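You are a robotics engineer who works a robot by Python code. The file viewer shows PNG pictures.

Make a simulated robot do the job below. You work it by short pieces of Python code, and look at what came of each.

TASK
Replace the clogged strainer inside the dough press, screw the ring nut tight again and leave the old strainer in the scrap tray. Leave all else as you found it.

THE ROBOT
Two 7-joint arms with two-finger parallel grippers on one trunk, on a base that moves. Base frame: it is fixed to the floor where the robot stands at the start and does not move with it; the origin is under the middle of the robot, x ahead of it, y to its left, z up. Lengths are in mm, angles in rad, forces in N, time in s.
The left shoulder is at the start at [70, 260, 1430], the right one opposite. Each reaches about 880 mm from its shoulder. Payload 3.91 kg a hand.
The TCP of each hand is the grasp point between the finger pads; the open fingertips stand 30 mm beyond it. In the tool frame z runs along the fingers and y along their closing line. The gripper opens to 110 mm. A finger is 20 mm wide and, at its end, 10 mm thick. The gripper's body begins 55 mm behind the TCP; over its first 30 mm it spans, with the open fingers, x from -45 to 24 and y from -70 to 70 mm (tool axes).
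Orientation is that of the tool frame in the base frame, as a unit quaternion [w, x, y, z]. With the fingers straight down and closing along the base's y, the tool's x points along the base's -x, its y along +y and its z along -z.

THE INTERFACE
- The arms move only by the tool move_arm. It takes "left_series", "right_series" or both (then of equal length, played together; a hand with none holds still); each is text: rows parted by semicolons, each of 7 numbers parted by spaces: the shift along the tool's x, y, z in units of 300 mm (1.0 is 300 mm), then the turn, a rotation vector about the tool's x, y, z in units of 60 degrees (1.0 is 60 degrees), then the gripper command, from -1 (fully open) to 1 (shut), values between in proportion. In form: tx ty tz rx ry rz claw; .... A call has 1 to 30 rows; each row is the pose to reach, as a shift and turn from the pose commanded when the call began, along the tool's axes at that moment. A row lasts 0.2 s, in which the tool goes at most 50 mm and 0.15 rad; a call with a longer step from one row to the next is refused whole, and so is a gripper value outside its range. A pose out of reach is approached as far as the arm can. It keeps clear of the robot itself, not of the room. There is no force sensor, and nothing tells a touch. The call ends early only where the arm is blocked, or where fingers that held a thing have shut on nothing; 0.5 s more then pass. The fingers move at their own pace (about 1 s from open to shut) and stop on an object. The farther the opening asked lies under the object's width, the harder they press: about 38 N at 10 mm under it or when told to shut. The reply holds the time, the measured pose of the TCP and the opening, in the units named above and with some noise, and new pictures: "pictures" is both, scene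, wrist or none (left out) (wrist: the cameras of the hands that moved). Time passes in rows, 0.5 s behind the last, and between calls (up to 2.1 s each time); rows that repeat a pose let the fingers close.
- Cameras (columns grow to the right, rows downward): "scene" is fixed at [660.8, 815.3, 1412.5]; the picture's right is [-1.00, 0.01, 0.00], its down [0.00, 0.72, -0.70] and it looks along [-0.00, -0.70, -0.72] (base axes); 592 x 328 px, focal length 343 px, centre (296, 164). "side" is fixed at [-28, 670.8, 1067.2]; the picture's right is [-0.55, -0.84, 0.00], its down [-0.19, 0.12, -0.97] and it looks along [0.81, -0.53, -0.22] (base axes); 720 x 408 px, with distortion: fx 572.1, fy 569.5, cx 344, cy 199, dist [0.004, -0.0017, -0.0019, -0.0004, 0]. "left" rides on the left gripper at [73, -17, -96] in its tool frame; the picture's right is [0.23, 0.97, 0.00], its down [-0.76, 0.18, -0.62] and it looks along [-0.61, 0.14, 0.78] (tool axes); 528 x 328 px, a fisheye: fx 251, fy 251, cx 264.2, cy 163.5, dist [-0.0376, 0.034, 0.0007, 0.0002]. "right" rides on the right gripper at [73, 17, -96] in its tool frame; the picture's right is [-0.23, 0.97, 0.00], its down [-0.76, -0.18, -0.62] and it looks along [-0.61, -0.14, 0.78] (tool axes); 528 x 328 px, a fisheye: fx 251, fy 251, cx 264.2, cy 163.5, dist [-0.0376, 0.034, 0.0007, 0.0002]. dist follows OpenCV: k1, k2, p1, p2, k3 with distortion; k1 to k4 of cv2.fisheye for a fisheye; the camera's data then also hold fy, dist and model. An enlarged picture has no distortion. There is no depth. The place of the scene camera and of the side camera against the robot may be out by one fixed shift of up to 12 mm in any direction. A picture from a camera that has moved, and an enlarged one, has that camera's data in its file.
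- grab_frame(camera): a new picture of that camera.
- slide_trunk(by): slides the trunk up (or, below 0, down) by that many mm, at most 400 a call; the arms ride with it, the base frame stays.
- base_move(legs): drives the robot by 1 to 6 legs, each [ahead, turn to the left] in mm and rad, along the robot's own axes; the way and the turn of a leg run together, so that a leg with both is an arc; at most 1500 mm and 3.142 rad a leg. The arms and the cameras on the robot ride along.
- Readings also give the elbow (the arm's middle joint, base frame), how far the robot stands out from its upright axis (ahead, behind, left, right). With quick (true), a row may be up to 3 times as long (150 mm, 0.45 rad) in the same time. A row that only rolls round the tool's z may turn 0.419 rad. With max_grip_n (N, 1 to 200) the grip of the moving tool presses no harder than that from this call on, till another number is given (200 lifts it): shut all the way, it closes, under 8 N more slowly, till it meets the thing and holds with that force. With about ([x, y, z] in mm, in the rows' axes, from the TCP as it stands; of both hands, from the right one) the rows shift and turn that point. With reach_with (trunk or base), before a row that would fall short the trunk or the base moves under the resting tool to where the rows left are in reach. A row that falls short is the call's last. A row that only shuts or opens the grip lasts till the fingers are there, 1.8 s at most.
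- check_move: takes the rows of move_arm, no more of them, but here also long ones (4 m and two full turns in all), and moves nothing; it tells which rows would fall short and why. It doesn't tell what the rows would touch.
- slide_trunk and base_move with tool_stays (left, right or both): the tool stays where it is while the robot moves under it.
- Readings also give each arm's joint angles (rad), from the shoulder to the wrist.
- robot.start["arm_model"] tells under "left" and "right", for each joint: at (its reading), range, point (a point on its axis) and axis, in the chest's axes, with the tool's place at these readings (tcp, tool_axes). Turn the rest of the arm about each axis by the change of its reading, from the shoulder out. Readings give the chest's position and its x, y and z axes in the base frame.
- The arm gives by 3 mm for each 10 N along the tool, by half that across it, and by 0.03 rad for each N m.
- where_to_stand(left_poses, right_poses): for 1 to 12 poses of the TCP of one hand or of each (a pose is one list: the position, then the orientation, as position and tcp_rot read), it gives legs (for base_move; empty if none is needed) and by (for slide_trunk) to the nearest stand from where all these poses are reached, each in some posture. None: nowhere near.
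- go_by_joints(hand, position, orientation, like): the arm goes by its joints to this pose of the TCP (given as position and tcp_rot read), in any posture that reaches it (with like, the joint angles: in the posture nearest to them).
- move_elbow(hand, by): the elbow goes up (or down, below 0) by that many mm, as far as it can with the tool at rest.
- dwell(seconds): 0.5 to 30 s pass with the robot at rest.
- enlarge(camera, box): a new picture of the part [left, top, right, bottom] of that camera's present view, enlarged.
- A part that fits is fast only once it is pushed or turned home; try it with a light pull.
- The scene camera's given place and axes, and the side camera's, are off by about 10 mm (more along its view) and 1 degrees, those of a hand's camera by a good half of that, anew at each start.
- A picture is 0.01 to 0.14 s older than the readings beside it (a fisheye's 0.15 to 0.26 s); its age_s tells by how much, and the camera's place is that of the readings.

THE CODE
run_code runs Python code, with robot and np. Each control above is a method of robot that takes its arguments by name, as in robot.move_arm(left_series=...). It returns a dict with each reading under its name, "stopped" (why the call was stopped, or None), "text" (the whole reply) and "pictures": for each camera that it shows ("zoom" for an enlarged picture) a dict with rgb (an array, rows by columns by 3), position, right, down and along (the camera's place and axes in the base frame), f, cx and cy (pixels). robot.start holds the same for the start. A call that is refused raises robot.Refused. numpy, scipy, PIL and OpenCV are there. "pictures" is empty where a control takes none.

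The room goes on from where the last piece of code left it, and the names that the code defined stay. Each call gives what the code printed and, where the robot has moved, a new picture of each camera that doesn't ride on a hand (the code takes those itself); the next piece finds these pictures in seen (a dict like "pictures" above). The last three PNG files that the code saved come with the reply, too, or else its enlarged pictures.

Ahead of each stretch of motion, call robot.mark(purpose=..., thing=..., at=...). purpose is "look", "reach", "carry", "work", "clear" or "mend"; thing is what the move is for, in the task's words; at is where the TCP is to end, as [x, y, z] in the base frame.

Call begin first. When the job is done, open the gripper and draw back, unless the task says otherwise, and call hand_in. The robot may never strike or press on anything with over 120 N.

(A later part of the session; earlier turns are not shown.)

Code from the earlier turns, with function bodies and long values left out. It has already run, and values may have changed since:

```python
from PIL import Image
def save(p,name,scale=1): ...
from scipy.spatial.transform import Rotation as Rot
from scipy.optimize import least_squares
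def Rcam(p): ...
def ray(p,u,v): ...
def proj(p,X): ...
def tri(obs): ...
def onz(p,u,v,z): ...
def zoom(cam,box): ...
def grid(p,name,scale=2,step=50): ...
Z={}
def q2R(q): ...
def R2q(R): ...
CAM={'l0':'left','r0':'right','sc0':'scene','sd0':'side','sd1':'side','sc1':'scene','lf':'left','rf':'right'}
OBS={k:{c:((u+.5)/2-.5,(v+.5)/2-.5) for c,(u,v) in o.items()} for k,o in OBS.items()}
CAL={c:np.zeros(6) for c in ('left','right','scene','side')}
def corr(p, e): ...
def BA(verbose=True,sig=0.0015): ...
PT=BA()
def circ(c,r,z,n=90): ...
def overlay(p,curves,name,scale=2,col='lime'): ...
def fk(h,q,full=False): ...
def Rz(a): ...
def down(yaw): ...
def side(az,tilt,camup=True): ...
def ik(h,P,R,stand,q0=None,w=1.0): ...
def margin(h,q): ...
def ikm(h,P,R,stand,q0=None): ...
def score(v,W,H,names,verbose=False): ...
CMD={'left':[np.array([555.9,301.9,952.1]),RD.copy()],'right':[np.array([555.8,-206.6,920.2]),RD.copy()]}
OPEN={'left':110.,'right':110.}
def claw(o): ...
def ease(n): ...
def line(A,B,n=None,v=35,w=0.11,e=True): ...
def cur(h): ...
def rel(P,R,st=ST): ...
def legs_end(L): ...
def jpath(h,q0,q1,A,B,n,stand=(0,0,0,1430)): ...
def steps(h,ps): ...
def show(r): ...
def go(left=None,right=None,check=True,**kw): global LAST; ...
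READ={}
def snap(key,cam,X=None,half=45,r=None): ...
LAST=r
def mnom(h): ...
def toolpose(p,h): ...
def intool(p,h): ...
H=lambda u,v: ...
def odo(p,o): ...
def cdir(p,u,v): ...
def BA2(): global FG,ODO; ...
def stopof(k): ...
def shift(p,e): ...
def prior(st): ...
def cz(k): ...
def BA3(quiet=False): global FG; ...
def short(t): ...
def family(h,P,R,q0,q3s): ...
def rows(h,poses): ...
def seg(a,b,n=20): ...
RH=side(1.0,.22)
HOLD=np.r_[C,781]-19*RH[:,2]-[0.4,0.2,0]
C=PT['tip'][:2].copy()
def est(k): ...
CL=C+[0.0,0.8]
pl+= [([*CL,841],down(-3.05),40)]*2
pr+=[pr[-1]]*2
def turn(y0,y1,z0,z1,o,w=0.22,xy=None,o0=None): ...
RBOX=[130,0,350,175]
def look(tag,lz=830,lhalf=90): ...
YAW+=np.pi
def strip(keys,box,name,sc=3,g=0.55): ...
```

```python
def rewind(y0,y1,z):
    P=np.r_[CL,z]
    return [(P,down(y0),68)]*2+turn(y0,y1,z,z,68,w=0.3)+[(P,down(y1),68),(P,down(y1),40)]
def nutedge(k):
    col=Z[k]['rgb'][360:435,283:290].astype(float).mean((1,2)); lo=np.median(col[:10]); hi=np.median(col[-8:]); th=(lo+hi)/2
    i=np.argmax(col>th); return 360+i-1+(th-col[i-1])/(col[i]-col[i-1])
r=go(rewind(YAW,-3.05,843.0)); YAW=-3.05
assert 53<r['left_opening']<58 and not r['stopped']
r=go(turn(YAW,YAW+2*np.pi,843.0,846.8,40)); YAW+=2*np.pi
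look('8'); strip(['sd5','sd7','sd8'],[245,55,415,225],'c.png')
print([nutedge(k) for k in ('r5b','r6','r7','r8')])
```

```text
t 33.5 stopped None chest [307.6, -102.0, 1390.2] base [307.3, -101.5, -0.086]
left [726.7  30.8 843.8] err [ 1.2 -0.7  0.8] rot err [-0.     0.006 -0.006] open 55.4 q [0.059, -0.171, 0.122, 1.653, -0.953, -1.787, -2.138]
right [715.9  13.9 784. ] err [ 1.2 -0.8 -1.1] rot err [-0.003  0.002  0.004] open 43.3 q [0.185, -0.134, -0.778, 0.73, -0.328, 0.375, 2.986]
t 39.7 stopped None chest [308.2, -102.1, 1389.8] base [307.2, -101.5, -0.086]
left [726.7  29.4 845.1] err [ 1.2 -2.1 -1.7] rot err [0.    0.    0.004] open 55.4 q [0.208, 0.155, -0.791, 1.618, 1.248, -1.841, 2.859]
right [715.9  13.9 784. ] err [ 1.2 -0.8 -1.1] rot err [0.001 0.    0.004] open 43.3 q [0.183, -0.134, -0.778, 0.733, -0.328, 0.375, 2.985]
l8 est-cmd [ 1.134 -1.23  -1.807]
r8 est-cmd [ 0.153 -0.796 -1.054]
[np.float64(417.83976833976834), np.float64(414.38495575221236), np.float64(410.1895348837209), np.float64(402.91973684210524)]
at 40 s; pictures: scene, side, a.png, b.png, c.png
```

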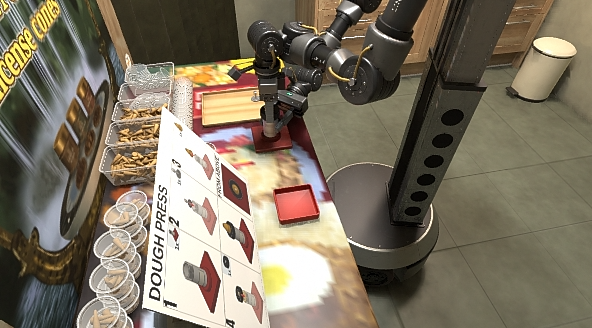

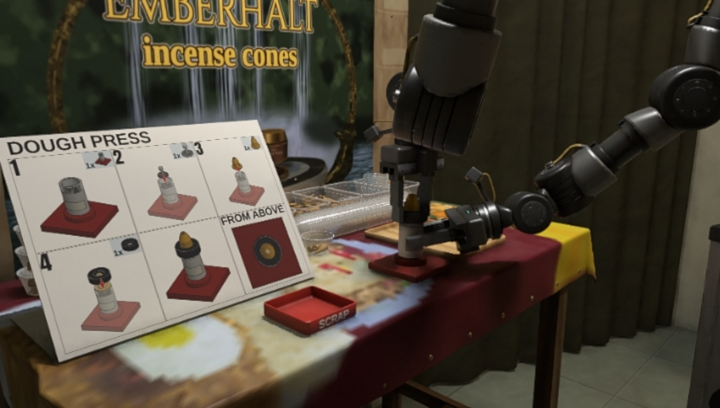

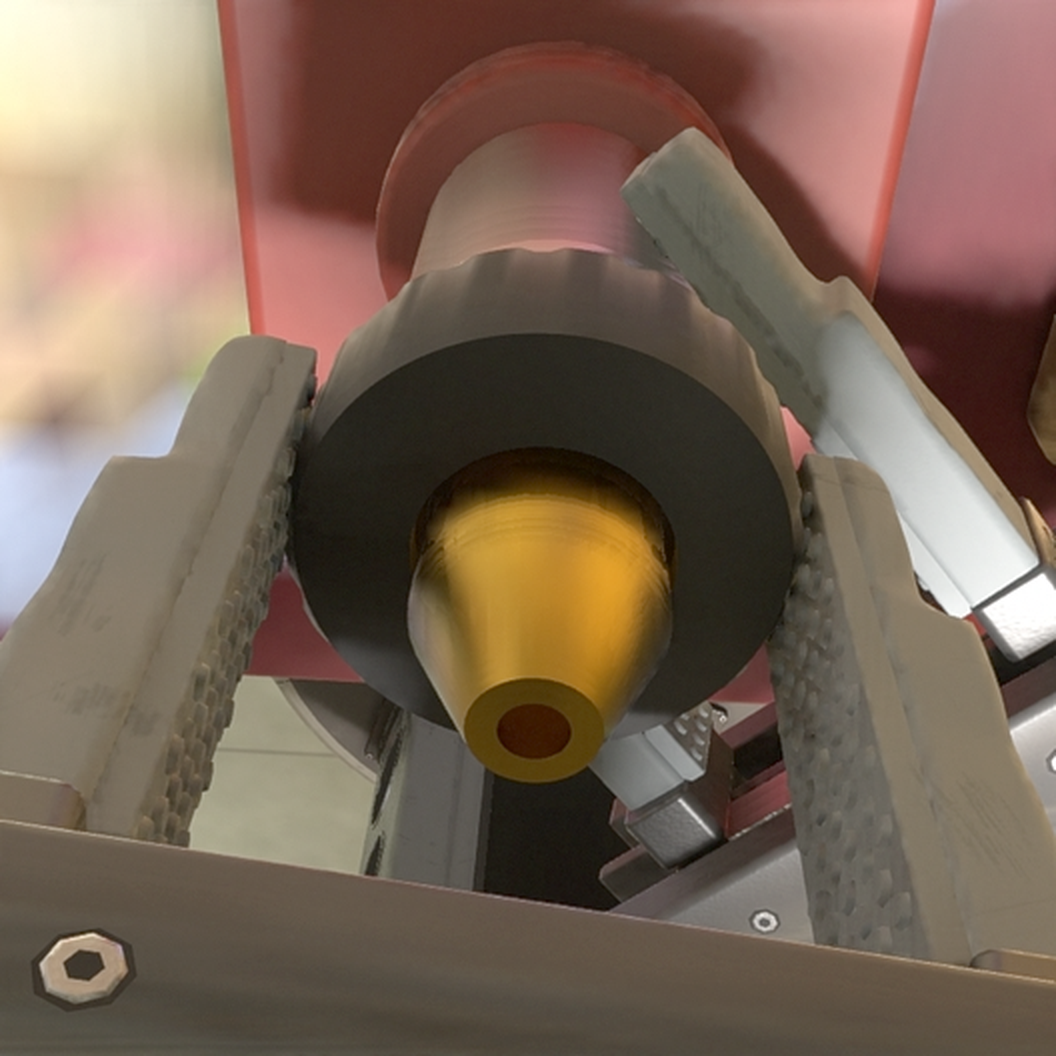

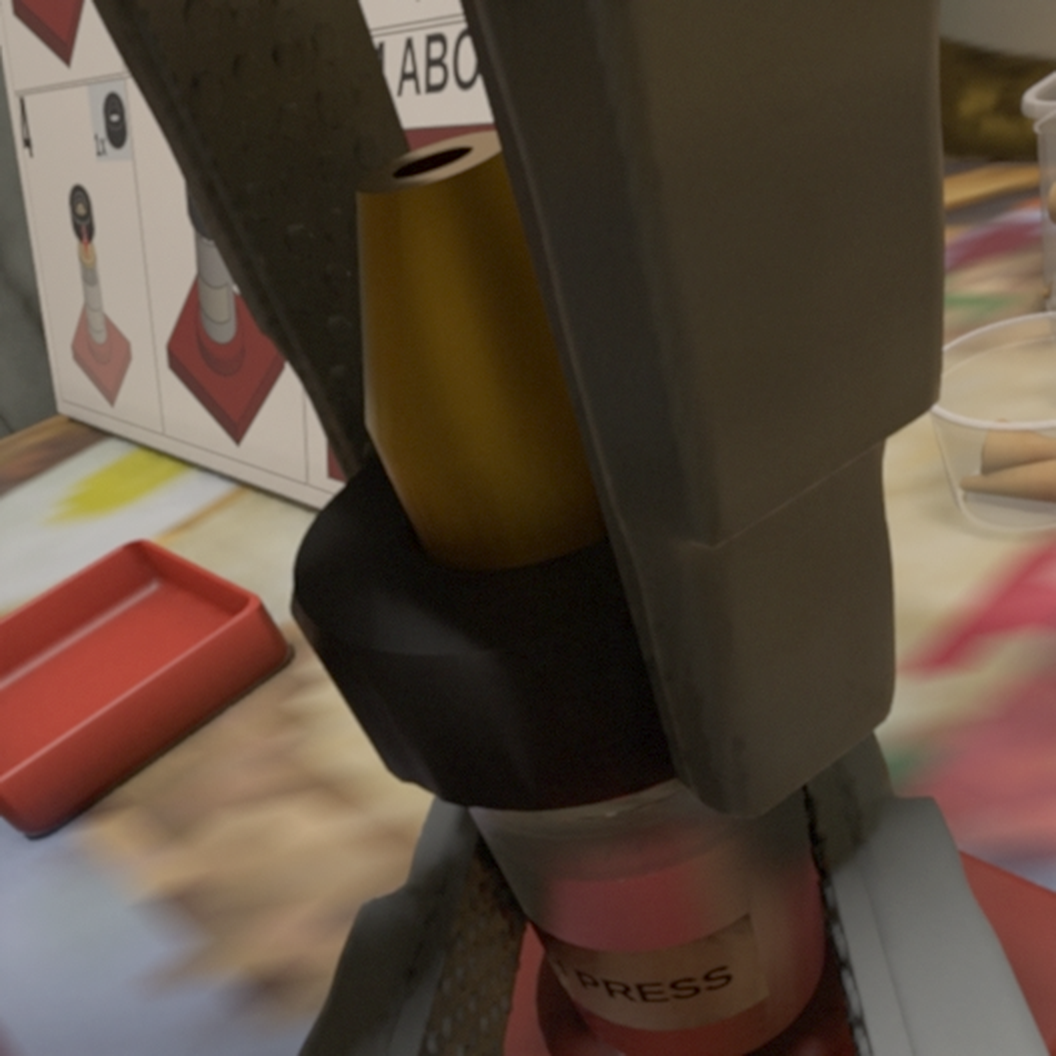

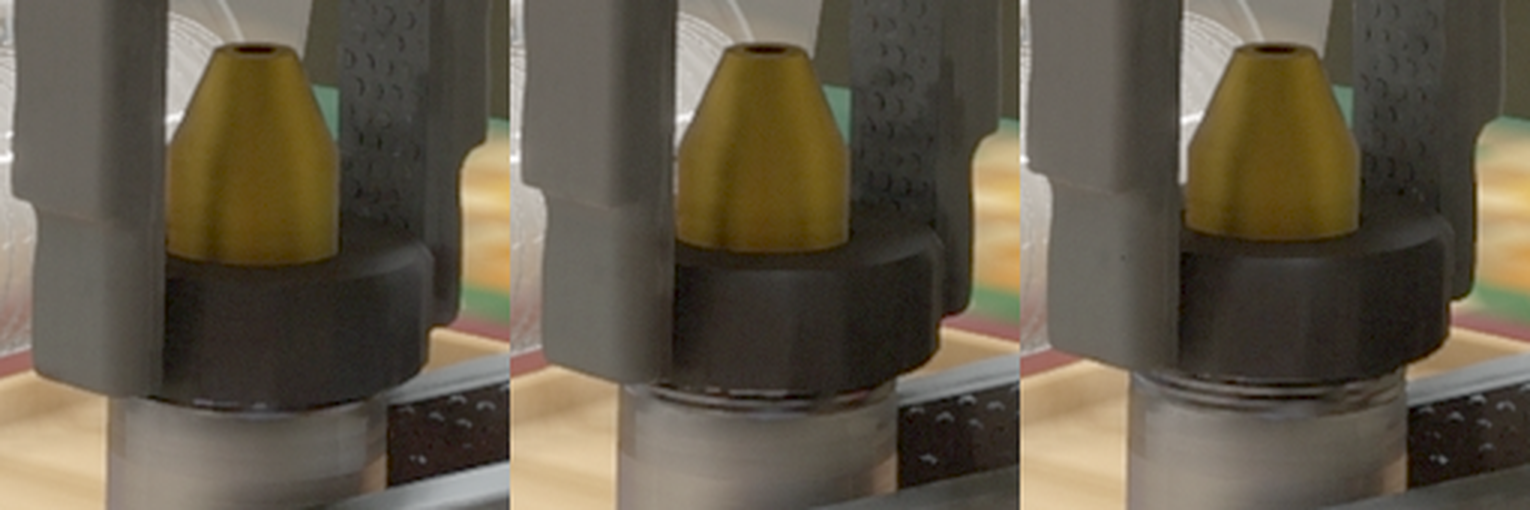

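```python
r=go(rewind(YAW,-3.05,845.0)); YAW=-3.05
assert 53<r['left_opening']<58 and not r['stopped']
r=go(turn(YAW,YAW+2*np.pi,845.0,849.2,40)); YAW+=2*np.pi
look('9'); strip(['sd7','sd8','sd9'],[245,55,415,225],'c.png')
print([nutedge(k) for k in ('r5b','r7','r8','r9')])
```

```text
t 45.5 stopped None chest [307.6, -102.0, 1390.2] base [307.3, -101.5, -0.086]
left [726.1  29.8 843.8] err [ 0.6 -1.7 -1.2] rot err [-0.     0.002 -0.006] open 55.5 q [0.058, -0.173, 0.124, 1.658, -0.955, -1.789, -2.138]
right [715.9  14.  784. ] err [ 1.2 -0.7 -1.1] rot err [-0.002  0.002  0.005] open 43.3 q [0.185, -0.134, -0.778, 0.73, -0.326, 0.375, 2.985]
t 51.8 stopped None chest [308.5, -102.9, 1389.2] base [307.3, -101.5, -0.086]
left [726.6  30.8 845.9] err [ 1.1 -0.7 -3.3] rot err [-0.002 -0.     0.002] open 55.5 q [0.201, 0.157, -0.785, 1.63, 1.225, -1.836, 2.875]
right [716.  14. 784.] err [ 1.3 -0.7 -1.1] rot err [0.    0.002 0.007] open 43.3 q [0.183, -0.133, -0.78, 0.735, -0.33, 0.375, 2.985]
l9 est-cmd [ 0.258 -0.479 -3.459]
r9 est-cmd [ 0.234 -0.77  -1.052]
[np.float64(417.83976833976834), np.float64(410.1895348837209), np.float64(402.91973684210524), np.float64(395.20014662756597)]
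at 52 s; pictures: scene, side, a.png, b.png, c.png
```

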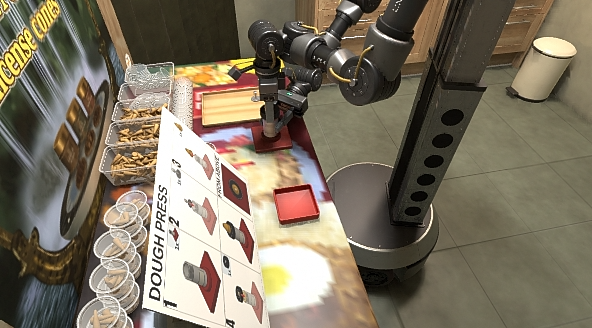

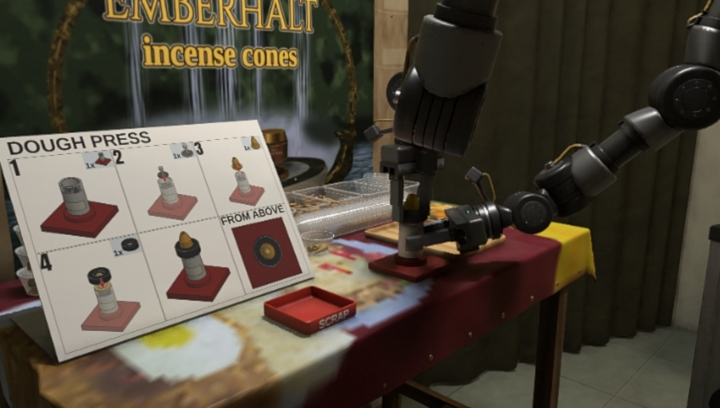

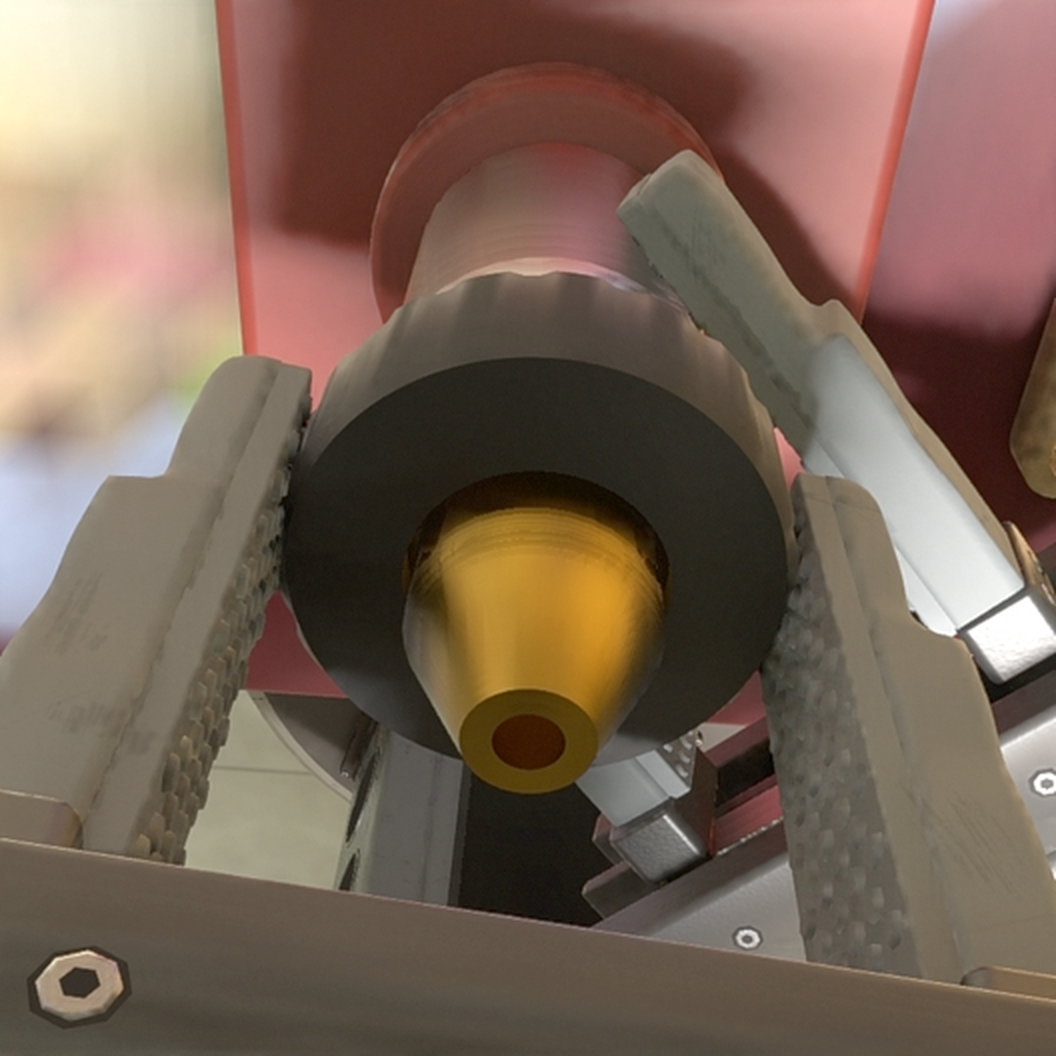

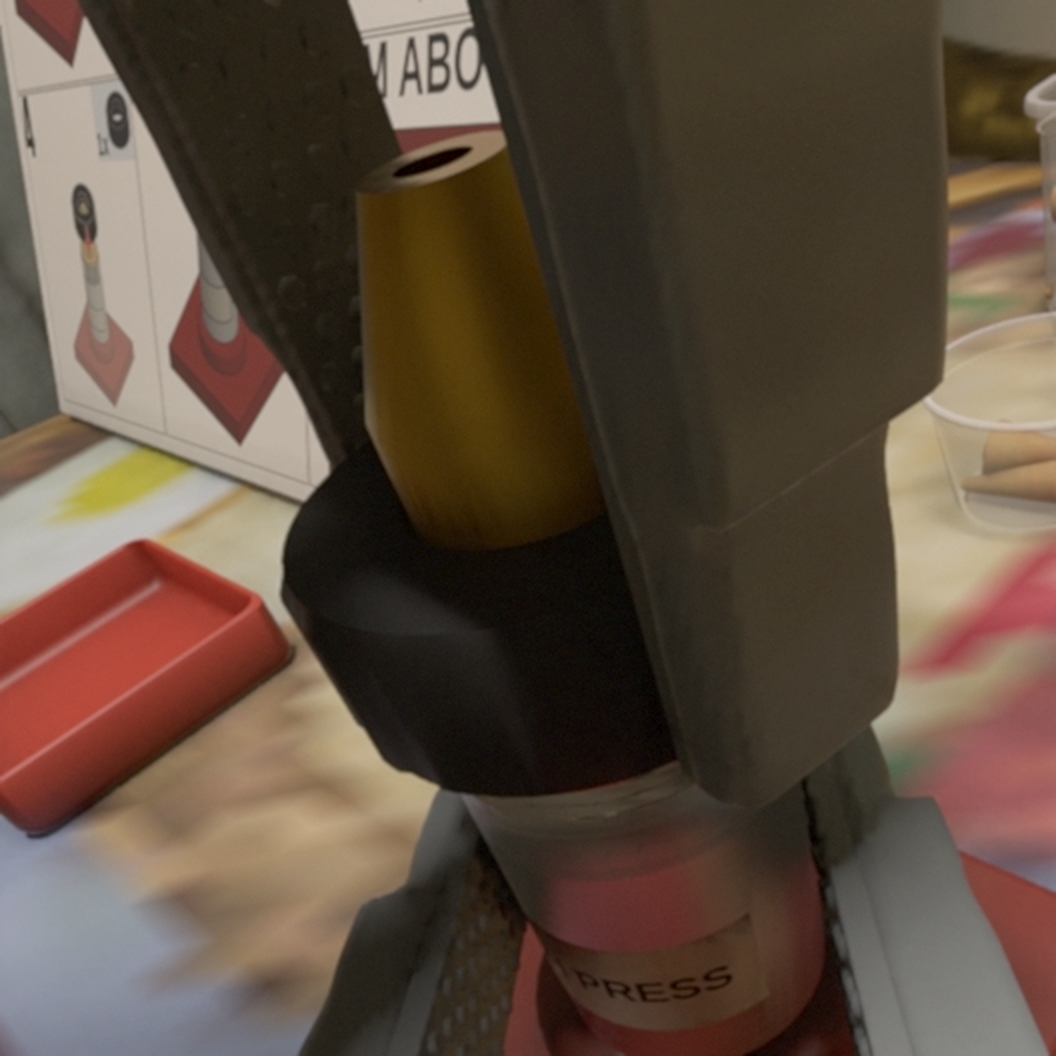

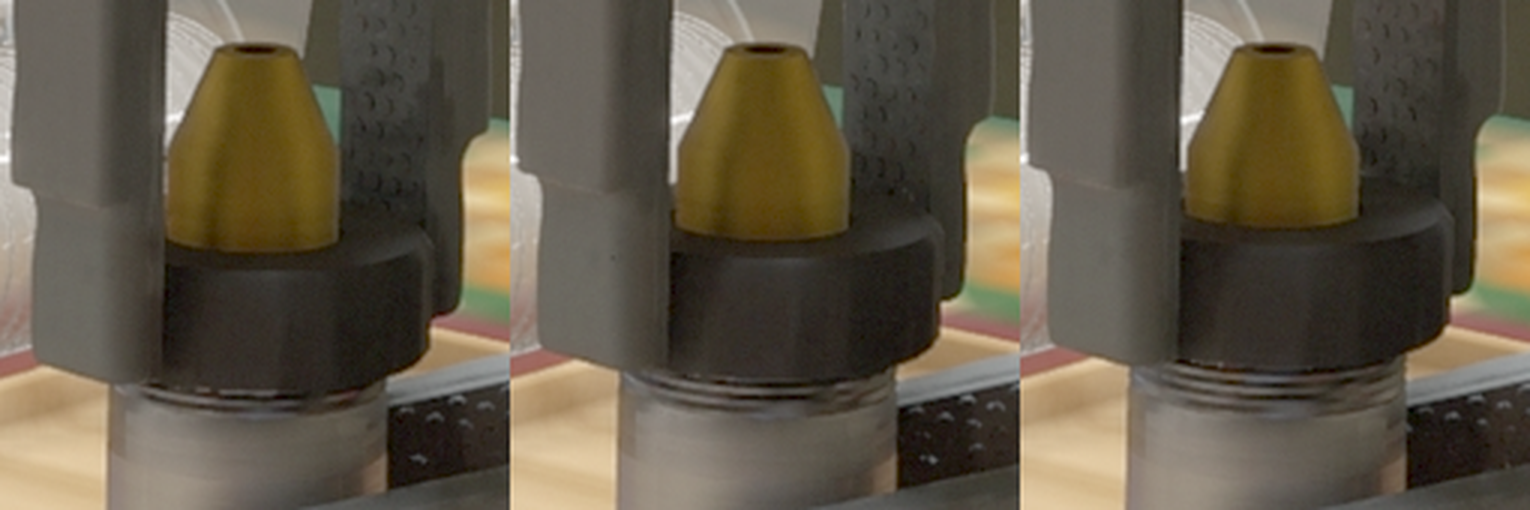

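```python
r=go(rewind(YAW,-3.05,847.3)); YAW=-3.05
assert 53<r['left_opening']<58 and not r['stopped']
r=go(turn(YAW,YAW+2*np.pi,847.3,851.5,40)); YAW+=2*np.pi
look('10'); strip(['sd8','sd9','sd10'],[245,55,415,225],'c.png')
print([nutedge(k) for k in ('r5b','r7','r8','r9','r10')])
```

```text
t 57.5 stopped None chest [308.1, -103.6, 1390.0] base [307.3, -101.5, -0.086]
left [726.5  30.4 846.8] err [ 1.  -1.1 -0.5] rot err [ 0.002  0.004 -0.004] open 55.4 q [0.049, -0.169, 0.105, 1.677, -0.892, -1.796, -2.182]
right [715.9  14.  783.9] err [ 1.2 -0.7 -1.2] rot err [ 0.001 -0.    -0.   ] open 43.3 q [0.182, -0.134, -0.777, 0.735, -0.325, 0.374, 2.985]
t 63.8 stopped None chest [308.0, -103.2, 1390.1] base [307.3, -101.5, -0.086]
left [727.1  30.2 850.5] err [ 1.6 -1.3 -1. ] rot err [ 0.002 -0.004  0.002] open 55.4 q [0.225, 0.178, -0.829, 1.639, 1.26, -1.868, 2.88]
right [715.9  14.  783.9] err [ 1.2 -0.7 -1.2] rot err [ 0.001 -0.    -0.   ] open 43.3 q [0.182, -0.134, -0.777, 0.733, -0.323, 0.375, 2.985]
l10 est-cmd [ 0.999 -0.512 -0.32 ]
r10 est-cmd [ 0.568 -0.769 -1.389]
[np.float64(417.83976833976834), np.float64(410.1895348837209), np.float64(402.91973684210524), np.float64(395.20014662756597), np.float64(374.9407894736842)]
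at 64 s; pictures: scene, side, a.png, b.png, c.png
```

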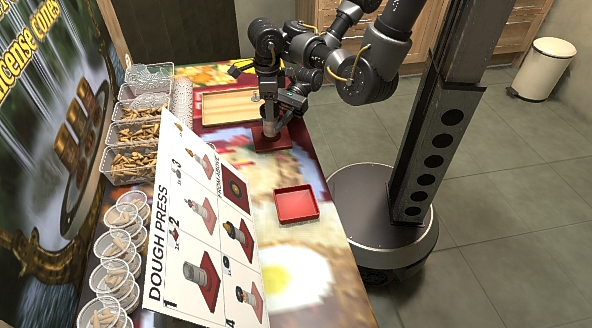

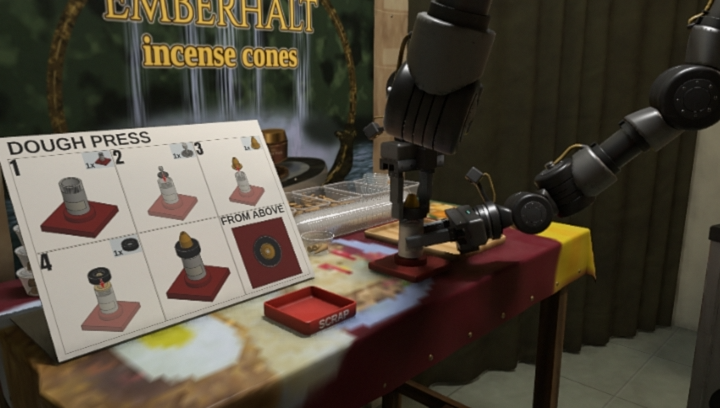

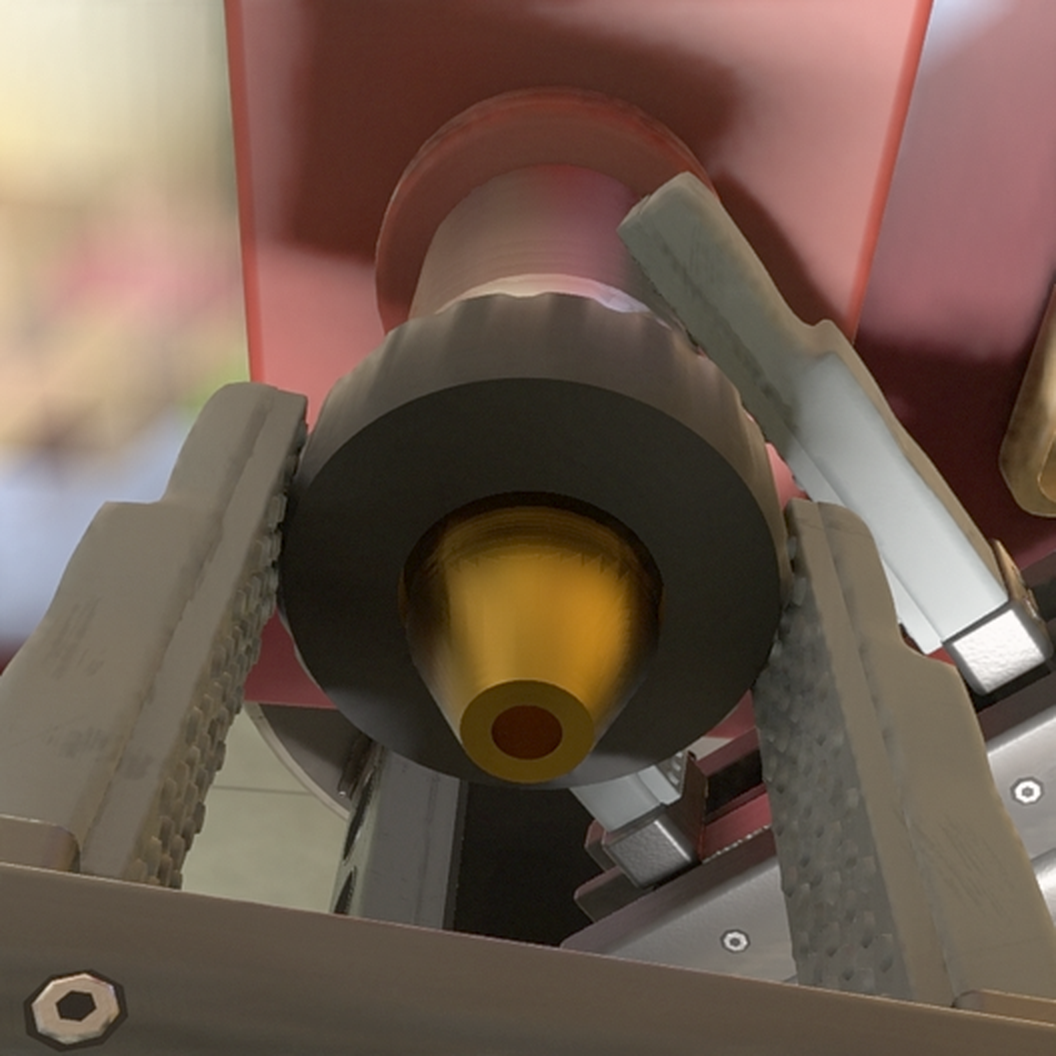

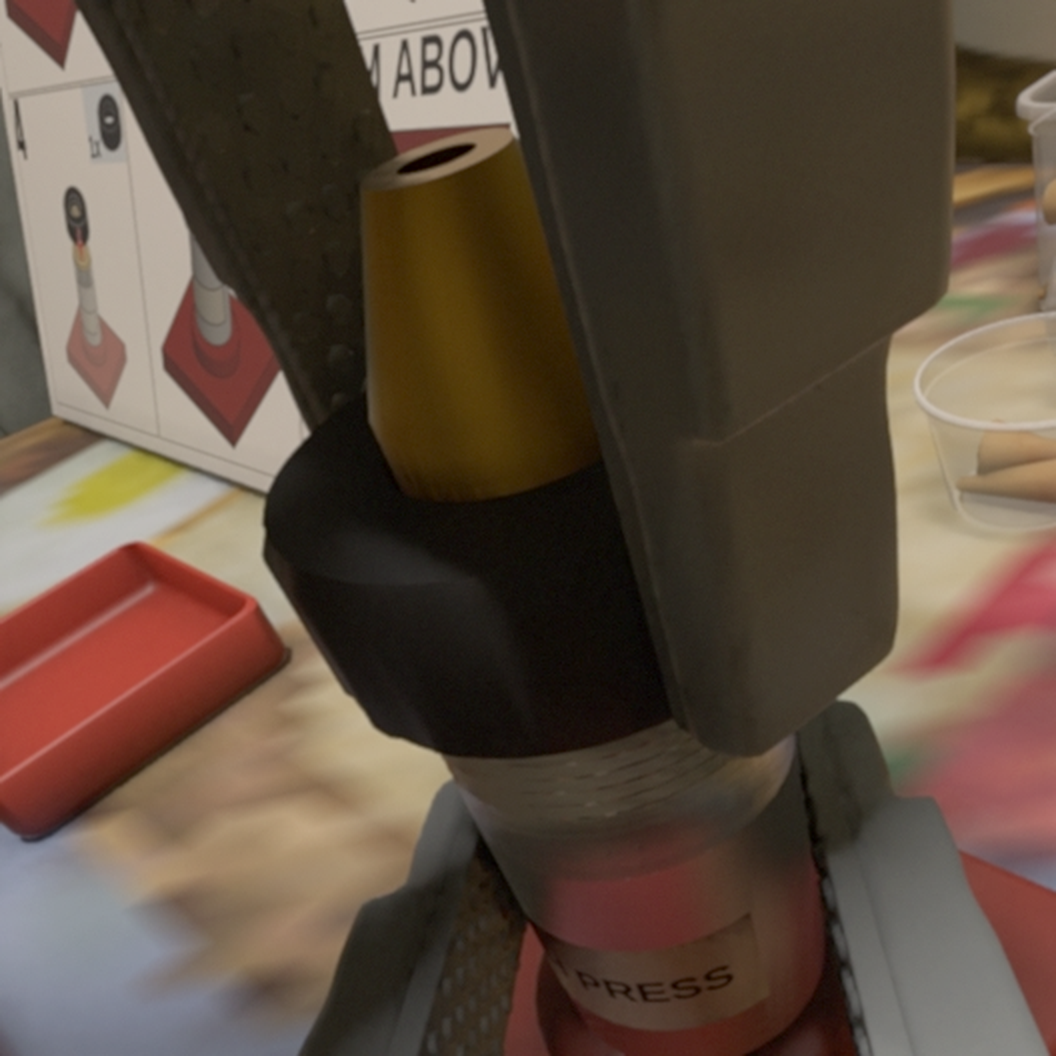

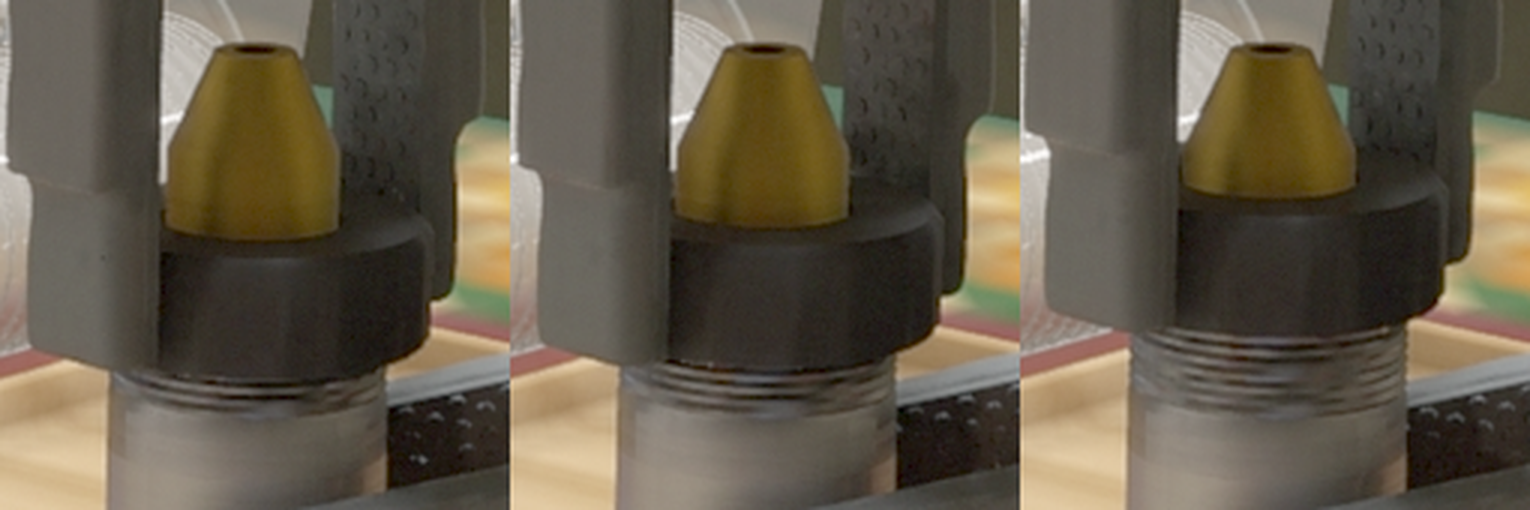

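```python
from scipy.interpolate import PchipInterpolator
def path(keys,Rf=None):
    # keys: (rows since last, x,y,z,yaw,opening[,lean]); starts at the commanded pose
    y0=[*CMD['left'][0],YAW,OPEN['left'],LEAN]
    T=np.cumsum([0]+[k[0] for k in keys]); Y=np.array([y0]+[list(k[1:])+[0]*(7-len(k)) for k in keys],float)
    f=PchipInterpolator(np.r_[-1,T,T[-1]+1],np.vstack([Y[0],Y,Y[-1]]))
    return [(v[:3],down(v[3])@Rot.from_rotvec([0,v[5],0]).as_matrix(),v[4]) for v in f(np.arange(1,T[-1]+1))]
def run(keys,**kw):
    global YAW,LEAN
    ps=path(keys); s=steps('left',ps); print('steps',s)
    r=go(ps,**kw); YAW=keys[-1][4]; LEAN=keys[-1][6] if len(keys[-1])>6 else 0; return r
LEAN=0
NUT=np.array([645,148.]); YN=2.5
keys=[(3,*CL,863,YAW,40),(5,*CL,899,2.75,40),(5,680,98,893,YN,40),(4,*NUT,820,YN,40),(5,*NUT,758,YN,40)]
print([p[0].round().tolist() for p in path(keys)])
robot.mark(purpose='carry',thing='ring nut',at=[645,148,753])
r=run(keys)
snap('l11','left',[*NUT,735],90)
Z['sd11']=zoom('side',[345,190,475,305]);CAM['sd11']='side'
Z['r11']=zoom('right',RBOX);CAM['r11']='right';READ['r11']=LAST
P,R=est('l11'); print(P)
overlay(cz('sd11'),[circ(P,27,P[2]-12),circ(P,27,P[2]-33),circ(P,27,720)],'c.png');save(Z['l11'],'a.png',2);save(Z['r11'],'b.png',2)
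```

```text
[[726.0, 32.0, 853.0], [726.0, 32.0, 858.0], [726.0, 32.0, 863.0], [726.0, 32.0, 870.0], [726.0, 32.0, 879.0], [726.0, 32.0, 889.0], [726.0, 32.0, 896.0], [726.0, 32.0, 899.0], [722.0, 36.0, 899.0], [714.0, 49.0, 898.0], [702.0, 65.0, 897.0], [690.0, 83.0, 895.0], [680.0, 98.0, 893.0], [670.0, 113.0, 883.0], [658.0, 129.0, 863.0], [649.0, 143.0, 839.0], [645.0, 148.0, 820.0], [645.0, 148.0, 804.0], [645.0, 148.0, 787.0], [645.0, 148.0, 773.0], [645.0, 148.0, 762.0], [645.0, 148.0, 758.0]]
steps (np.float64(28.498872020672092), 0.12720632097187898)
t 68.7 stopped None chest [306.6, -102.2, 1391.1] base [307.2, -101.5, -0.086]
left [645.8 146.3 758. ] err [ 0.8 -1.7  0. ] rot err [ 0.001  0.002 -0.001] open 55.4 q [-0.138, -0.159, 0.056, 1.616, 0.981, -1.388, 1.534]
right [715.9  14.  783.9] err [ 1.2 -0.7 -1.2] rot err [-0.     0.001 -0.003] open 43.3 q [0.182, -0.136, -0.777, 0.728, -0.323, 0.379, 2.985]
[645.481 146.793 758.371]
at 69 s; pictures: scene, side, c.png, a.png, b.png
```

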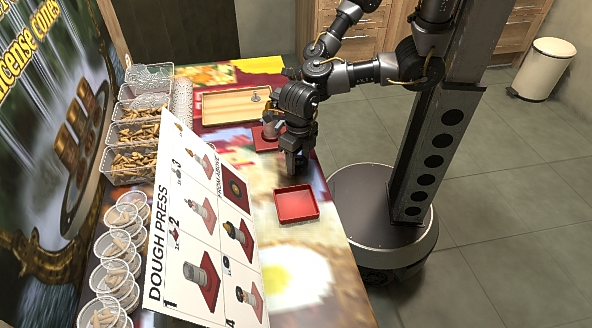

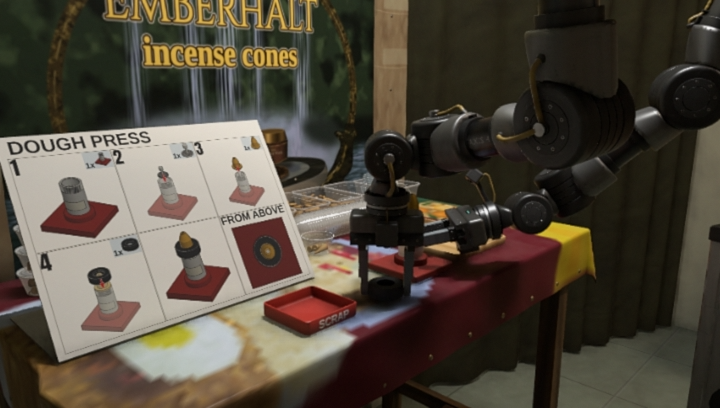

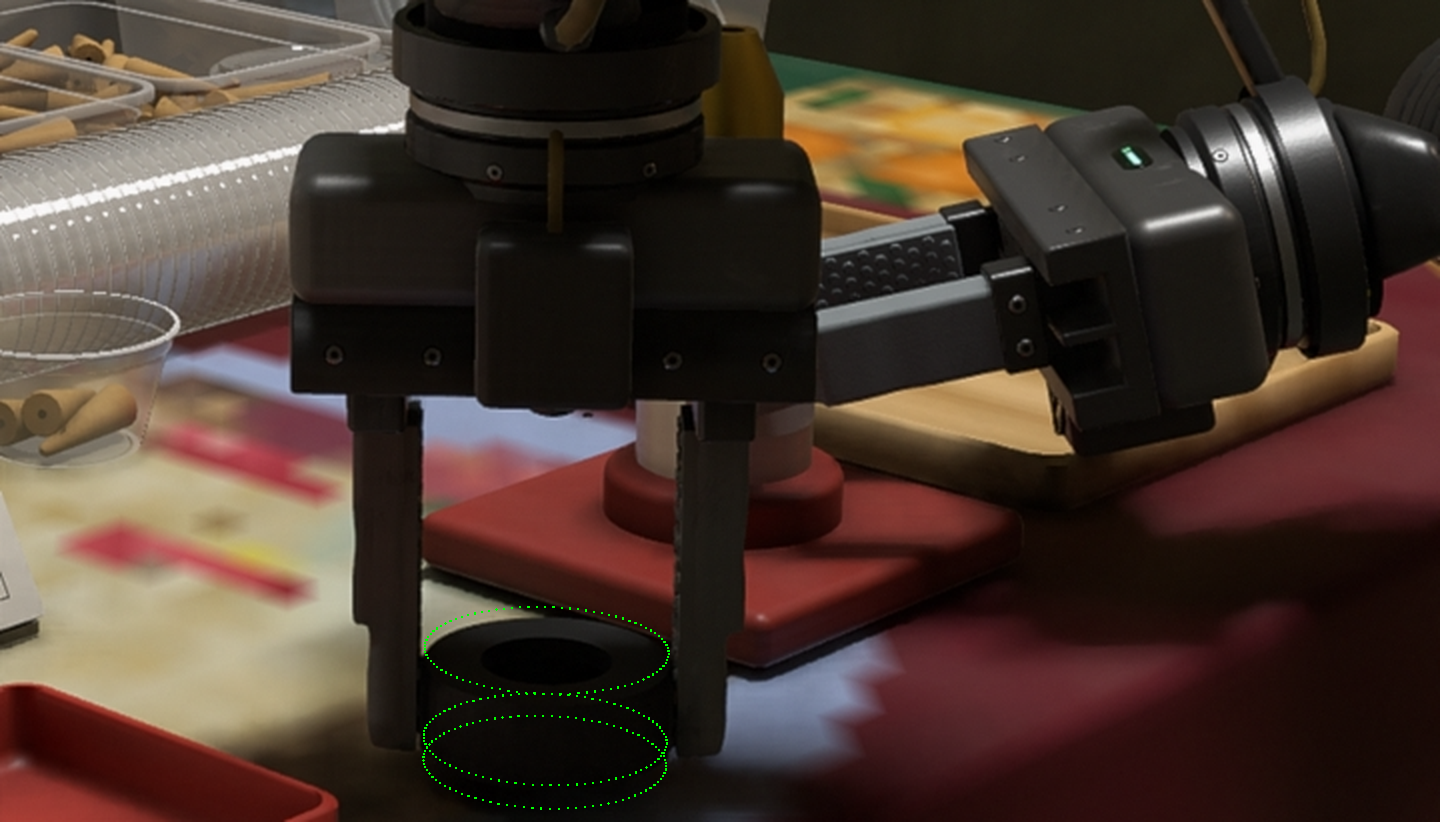

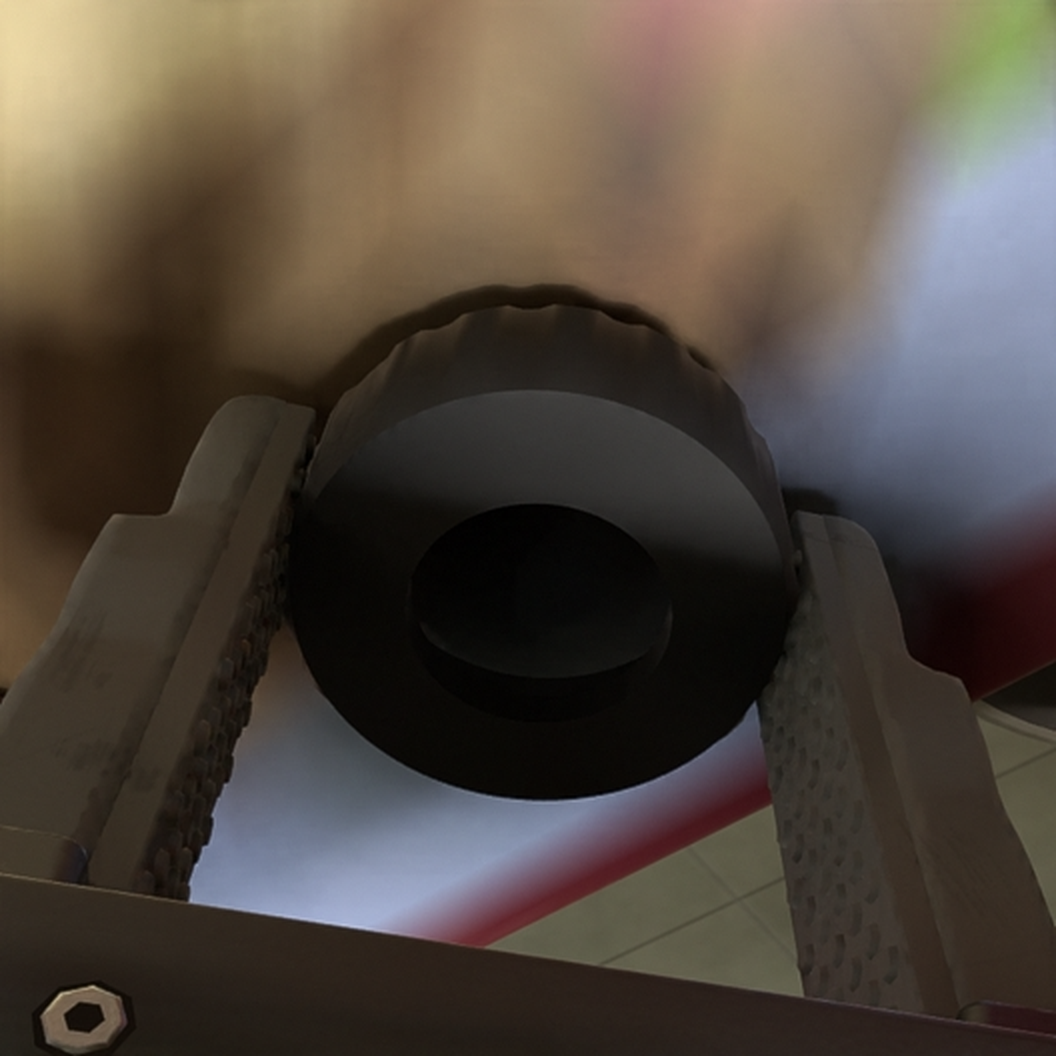

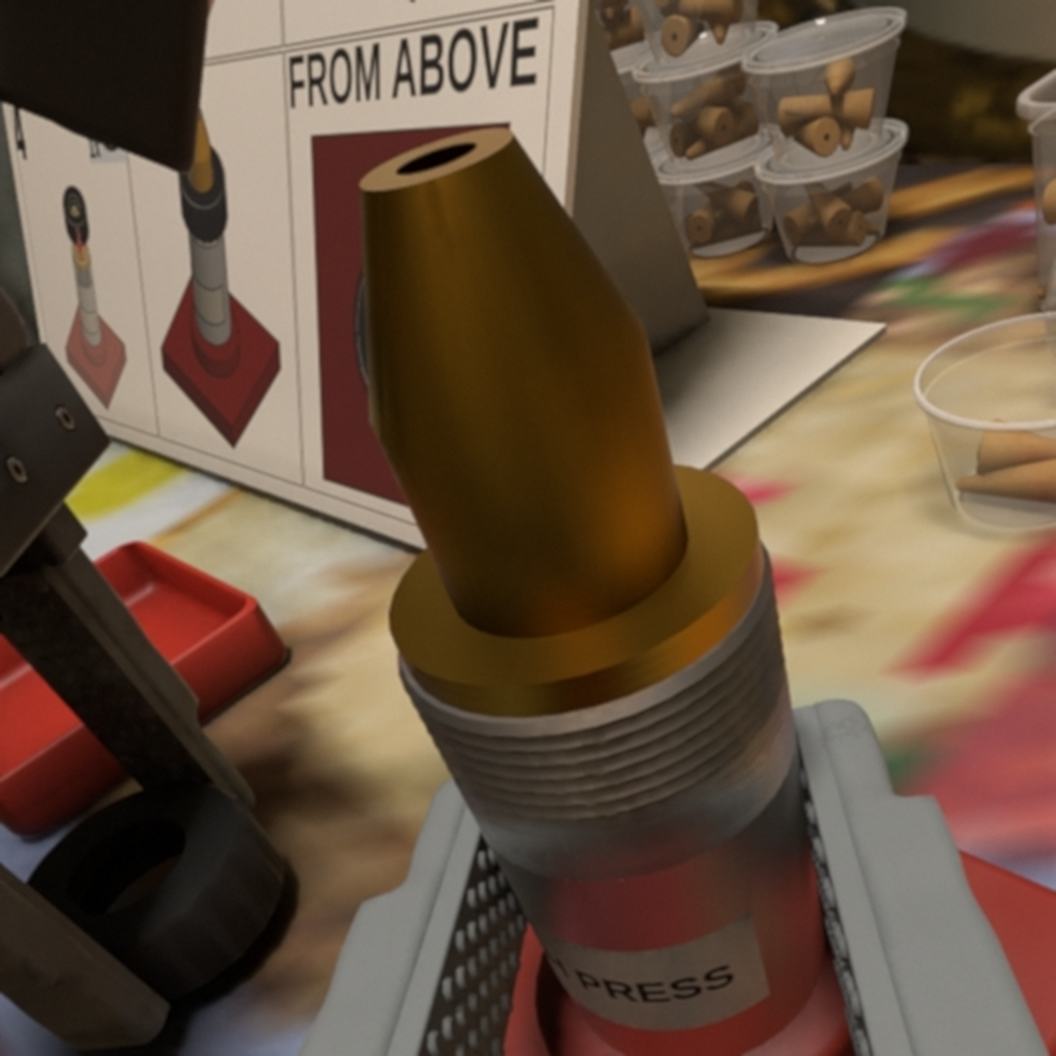

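```python
def tcam(k): return corr(intool(Z[k],CAM[k]),CAL[CAM[k]])
def fitcirc(p,pts,r=None,z=None,xy=None,x0=(0,0,15,20)):
    def un(v): return (v[:2] if xy is None else np.array(xy)),(v[2] if z is None else z),(v[3] if r is None else r)
    def res(v):
        c,zz,rr_=un(v); return np.r_[[np.linalg.norm(onz(p,u,w,zz)[:2]-c)-rr_ for u,w in pts],1e-4*(v-x0)]
    s=least_squares(res,np.array(x0,float)); c,zz,rr_=un(s.x); return np.r_[c,zz,rr_],np.abs(s.fun).max().round(2)
HH=lambda L:[H(*uv) for uv in L]
print('nut top in tool',fitcirc(tcam('l11'),HH([(545,390),(550,800),(370,440),(720,465),(400,760),(700,752)]),r=26.92))
print('nut top in tool l5',fitcirc(tcam('l5'),HH([(545,315),(292,520),(798,530),(430,706),(680,701)]),r=26.92))
print('nut bottom',[onz(tcam('l11'),*H(530,305),z) for z in (31,33,35)])
# right camera, tied to the barrel through the tight-state nozzle tip
OBS['tip'].update({'r6':H(433,162.5),'l5':H(534,745),'l6':H(534,743)}); BA3(); C=PT['tip'][:2].copy()
RC=cz('r6')
print('tip now',onz(RC,*H(436,159),PT['tip'][2]))
print('flange top',fitcirc(RC,HH([(390,620),(505,686),(758,520),(690,467),(420,555),(650,650)]),xy=C,x0=(0,0,824,21)))
print('barrel top',fitcirc(RC,HH([(399,664),(520,733),(772,570),(660,700)]),xy=C,x0=(0,0,820,21)))
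print('nut bottom tight',fitcirc(RC,[(286.5,417.8)],xy=C,r=28,x0=(0,0,810,21)))
print('card foot',tri([(RC,*H(886+6,326)),(cz('r1'),*H(572,339))]))
print('base bottom',[onz(cz('r1b'),845-528,988-528,z) for z in (719,721,723)],[onz(cz('r2'),*H(275,952),z) for z in (719,721,723)])
print(tri([(cz('r2'),*H(272,950)),(cz('sd0'),*H(563,808))]),tri([(cz('sd1'),692/2,719/2),(cz('sc1'),818/2,517/2)]))
```

```text
nut top in tool (array([-1.096, -0.119, 12.79 , 26.92 ]), np.float64(0.22))
nut top in tool l5 (array([ 0.092, -0.126, 12.599, 26.92 ]), np.float64(0.21))
nut bottom [array([26.426, -7.281, 31.   ]), array([25.653, -7.201, 33.   ]), array([24.88, -7.12, 35.  ])]
left [ 5.421  1.219 -8.577  0.007  0.003 -0.   ] [0.399 0.479 0.854 0.003 0.002 0.001]
right [ 1.444 -2.265  2.448 -0.002 -0.    -0.009] [0.476 0.598 0.842 0.003 0.003 0.002]
scene [ 5.597 -2.021  5.119  0.003 -0.    -0.015] [3.598 3.267 4.538 0.003 0.004 0.004]
side [ 7.722 -0.737 -2.718  0.008 -0.006 -0.002] [4.118 4.769 5.046 0.005 0.004 0.004]
cost 43.55306582749108 408 finger [ 9.732  0.775 29.639]
l0 [ 1.244  0.037 -0.3    0.    -0.    -0.001] tool [557.049 301.928 952.236]
l1 [ 2.857  2.221 -1.085  0.001 -0.     0.001] tool [728.842 107.316 940.672]
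l2 [ 1.219  0.213  0.159  0.    -0.001  0.   ] tool [728.357 106.951 900.897]
l3 [-0.557 -0.178 -0.417  0.     0.    -0.   ] tool [723.995  47.753 887.433]
l4 [-0.305 -0.873  0.384 -0.     0.     0.   ] tool [725.575  29.631 862.328]
l5 [-0.121  0.513 -0.008  0.     0.    -0.   ] tool [724.955  30.134 840.197]
l6 [ 0.022  0.006  0.021  0.    -0.     0.   ] tool [725.421  30.626 842.28 ]
r0 [-0.736 -0.224  1.131 -0.001 -0.001  0.001] tool [ 555.528 -206.773  920.967]
r1 [ 3.724 -0.206 -0.374  0.    -0.001 -0.001] tool [639.201 -59.429 846.547]
r2 [ 0.22  -0.267 -0.381  0.     0.    -0.   ] tool [636.584 -59.464 807.339]
r3 [-1.371 -0.216  0.072 -0.     0.     0.   ] tool [693.635  -2.286 787.772]
r4 [-0.539  0.249  0.183  0.     0.     0.   ] tool [715.054  14.547 784.062]
r6 [-0.288  0.138  0.139  0.    -0.     0.   ] tool [715.15   14.748 783.908]
tip [725.5  30.6 859.6] [0.3 0.3 0.5] [0.3, 0.3, 0.7, 0.4, 0.2, 0.3, 0.2, 0.3, 0.2, 0.2, 0.1, 0.0, 0.0, 0.1, 0.1]
knob [ 790.7 -172.8  753.3] [1.1 0.8 0.9] [0.1, 0.2, 0.3, 0.4, 0.2, 0.3]
disc [ 790.9 -173.   727.1] [1.1 0.8 1. ] [0.2, 0.3, 0.0, 0.2, 0.2, 0.3]
bA [662.4  70.9 733. ] [0.5 0.5 0.7] [0.8, 0.2, 0.8, 0.4, 0.9, 1.2, 0.2, 0.5, 0.9, 1.1]
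bB [685.1 -33.2 733.1] [0.6 0.6 0.8] [0.5, 0.4, 0.7, 0.8, 0.3, 1.0, 1.1, 0.5]
bC [767.6  92.4 731.6] [0.9 1.  1.7] [0.6, 0.8, 0.5, 0.7]
tA [ 745.6 -241.2  733.5] [1.4 1.5 1.5] [0.6, 1.8, 0.3, 1.3]
tB [708.8 -68.1 733.3] [2.8 3.5 2.7] [0.5, 0.5]
tC [941.3 -19.9 732.3] [2.5 2.9 2.4] [0.7, 0.7]
tD [ 976.7 -190.3  735.3] [3.1 3.8 2.8] [0.6, 0.6]
sA [593.2 316.9 737.4] [1.3 1.3 2. ] [1.0, 1.1, 1.7]
sB [612.4 225.  739.6] [1.2 1.3 1.9] [0.6, 0.6, 1.1]
sC [708.2 243.4 738.7] [1.5 1.3 1.8] [0.7, 0.5, 0.7]
sD [689.2 336.9 737.6] [1.5 1.3 1.9] [0.2, 0.1, 0.2]
nuttop [np.float64(828.7042153778165), np.float64(26.936292359597093)]
nuthole [np.float64(828.698989535715), np.float64(14.516138872381049)]
finger res [0.9 0.3 0.8 0.4 0.2 0.4 0.4 0.3 0.2 0.2 0.2 0.7 0.7 0.6 0.4 1.  1. ]
tip now [726.155  31.203 859.56 ]
flange top (array([725.543,  30.575, 823.649,  20.868]), np.float64(0.43))
barrel top (array([725.543,  30.575, 818.602,  21.928]), np.float64(0.17))
nut bottom tight (array([725.543,  30.575, 809.727,  28.   ]), np.float64(0.0))
card foot (array([982.115, 252.414, 713.308]), [0.9, 0.9])
base bottom [array([685.101, -31.629, 719.   ]), array([684.274, -32.559, 721.   ]), array([683.446, -33.489, 723.   ])] [array([662.173,  71.853, 719.   ]), array([661.392,  69.527, 721.   ]), array([660.611,  67.201, 723.   ])]
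(array([661.436,  70.622, 721.235]), [0.2, 0.2]) (array([593.99 , 317.439, 718.516]), [0.2, 0.2])
at 69 s; pictures: none, as the robot has not moved
```

```python
r=run([(3,*NUT,752.2,YN,40),(1,*NUT,752.2,YN,40),(1,*NUT,752.2,YN,70)])
snap('l12','left',[*NUT,735],90)
YZ=1.3; NZ=np.array([726.0,31.1]); OFF=np.array([-0.2,0.9])
robot.mark(purpose='reach',thing='nozzle of the dough press',at=[726,31,856])
r=run([(3,*NUT,790,YN,70),(4,665,120,880,2.1,62),(4,715,46,899,1.65,52),(4,*(NZ+OFF),885,YZ,46),(4,*(NZ+OFF),863,YZ,46)])
look('13',835,75)
save(Z['l12'],'l12.png',2)
save(Z['l13'],'a.png',2);save(Z['r13'],'b.png',2)
```

```text
steps (np.float64(2.7925925925925412), 0.0)
t 70.1 stopped None chest [307.1, -103.7, 1389.4] base [307.3, -101.5, -0.086]
left [646.2 146.8 752.6] err [ 1.2 -1.2  0.4] rot err [ 0.001  0.002 -0.001] open 70.2 q [-0.14, -0.169, 0.08, 1.606, 0.927, -1.374, 1.566]
right [715.9  14.  783.9] err [ 1.2 -0.7 -1.2] rot err [-0.     0.001 -0.003] open 43.3 q [0.18, -0.134, -0.775, 0.737, -0.323, 0.374, 2.985]
steps (np.float64(28.615932065484902), 0.13088235294117645)
t 74.2 stopped None chest [307.1, -103.7, 1389.4] base [307.3, -101.5, -0.086]
left [727.3  31.1 862.3] err [ 1.5 -0.9 -0.7] rot err [ 0.004  0.008 -0.   ] open 46.0 q [0.124, 0.136, -0.611, 1.74, 0.756, -1.843, 1.25]
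right [715.9  14.  783.9] err [ 1.2 -0.7 -1.2] rot err [ 0.001 -0.    -0.003] open 43.3 q [0.18, -0.134, -0.777, 0.737, -0.323, 0.374, 2.985]
l13 est-cmd [ 1.432 -0.661 -0.201]
r13 est-cmd [ 0.565 -0.779 -1.398]
at 74 s; pictures: scene, side, l12.png, a.png, b.png
```

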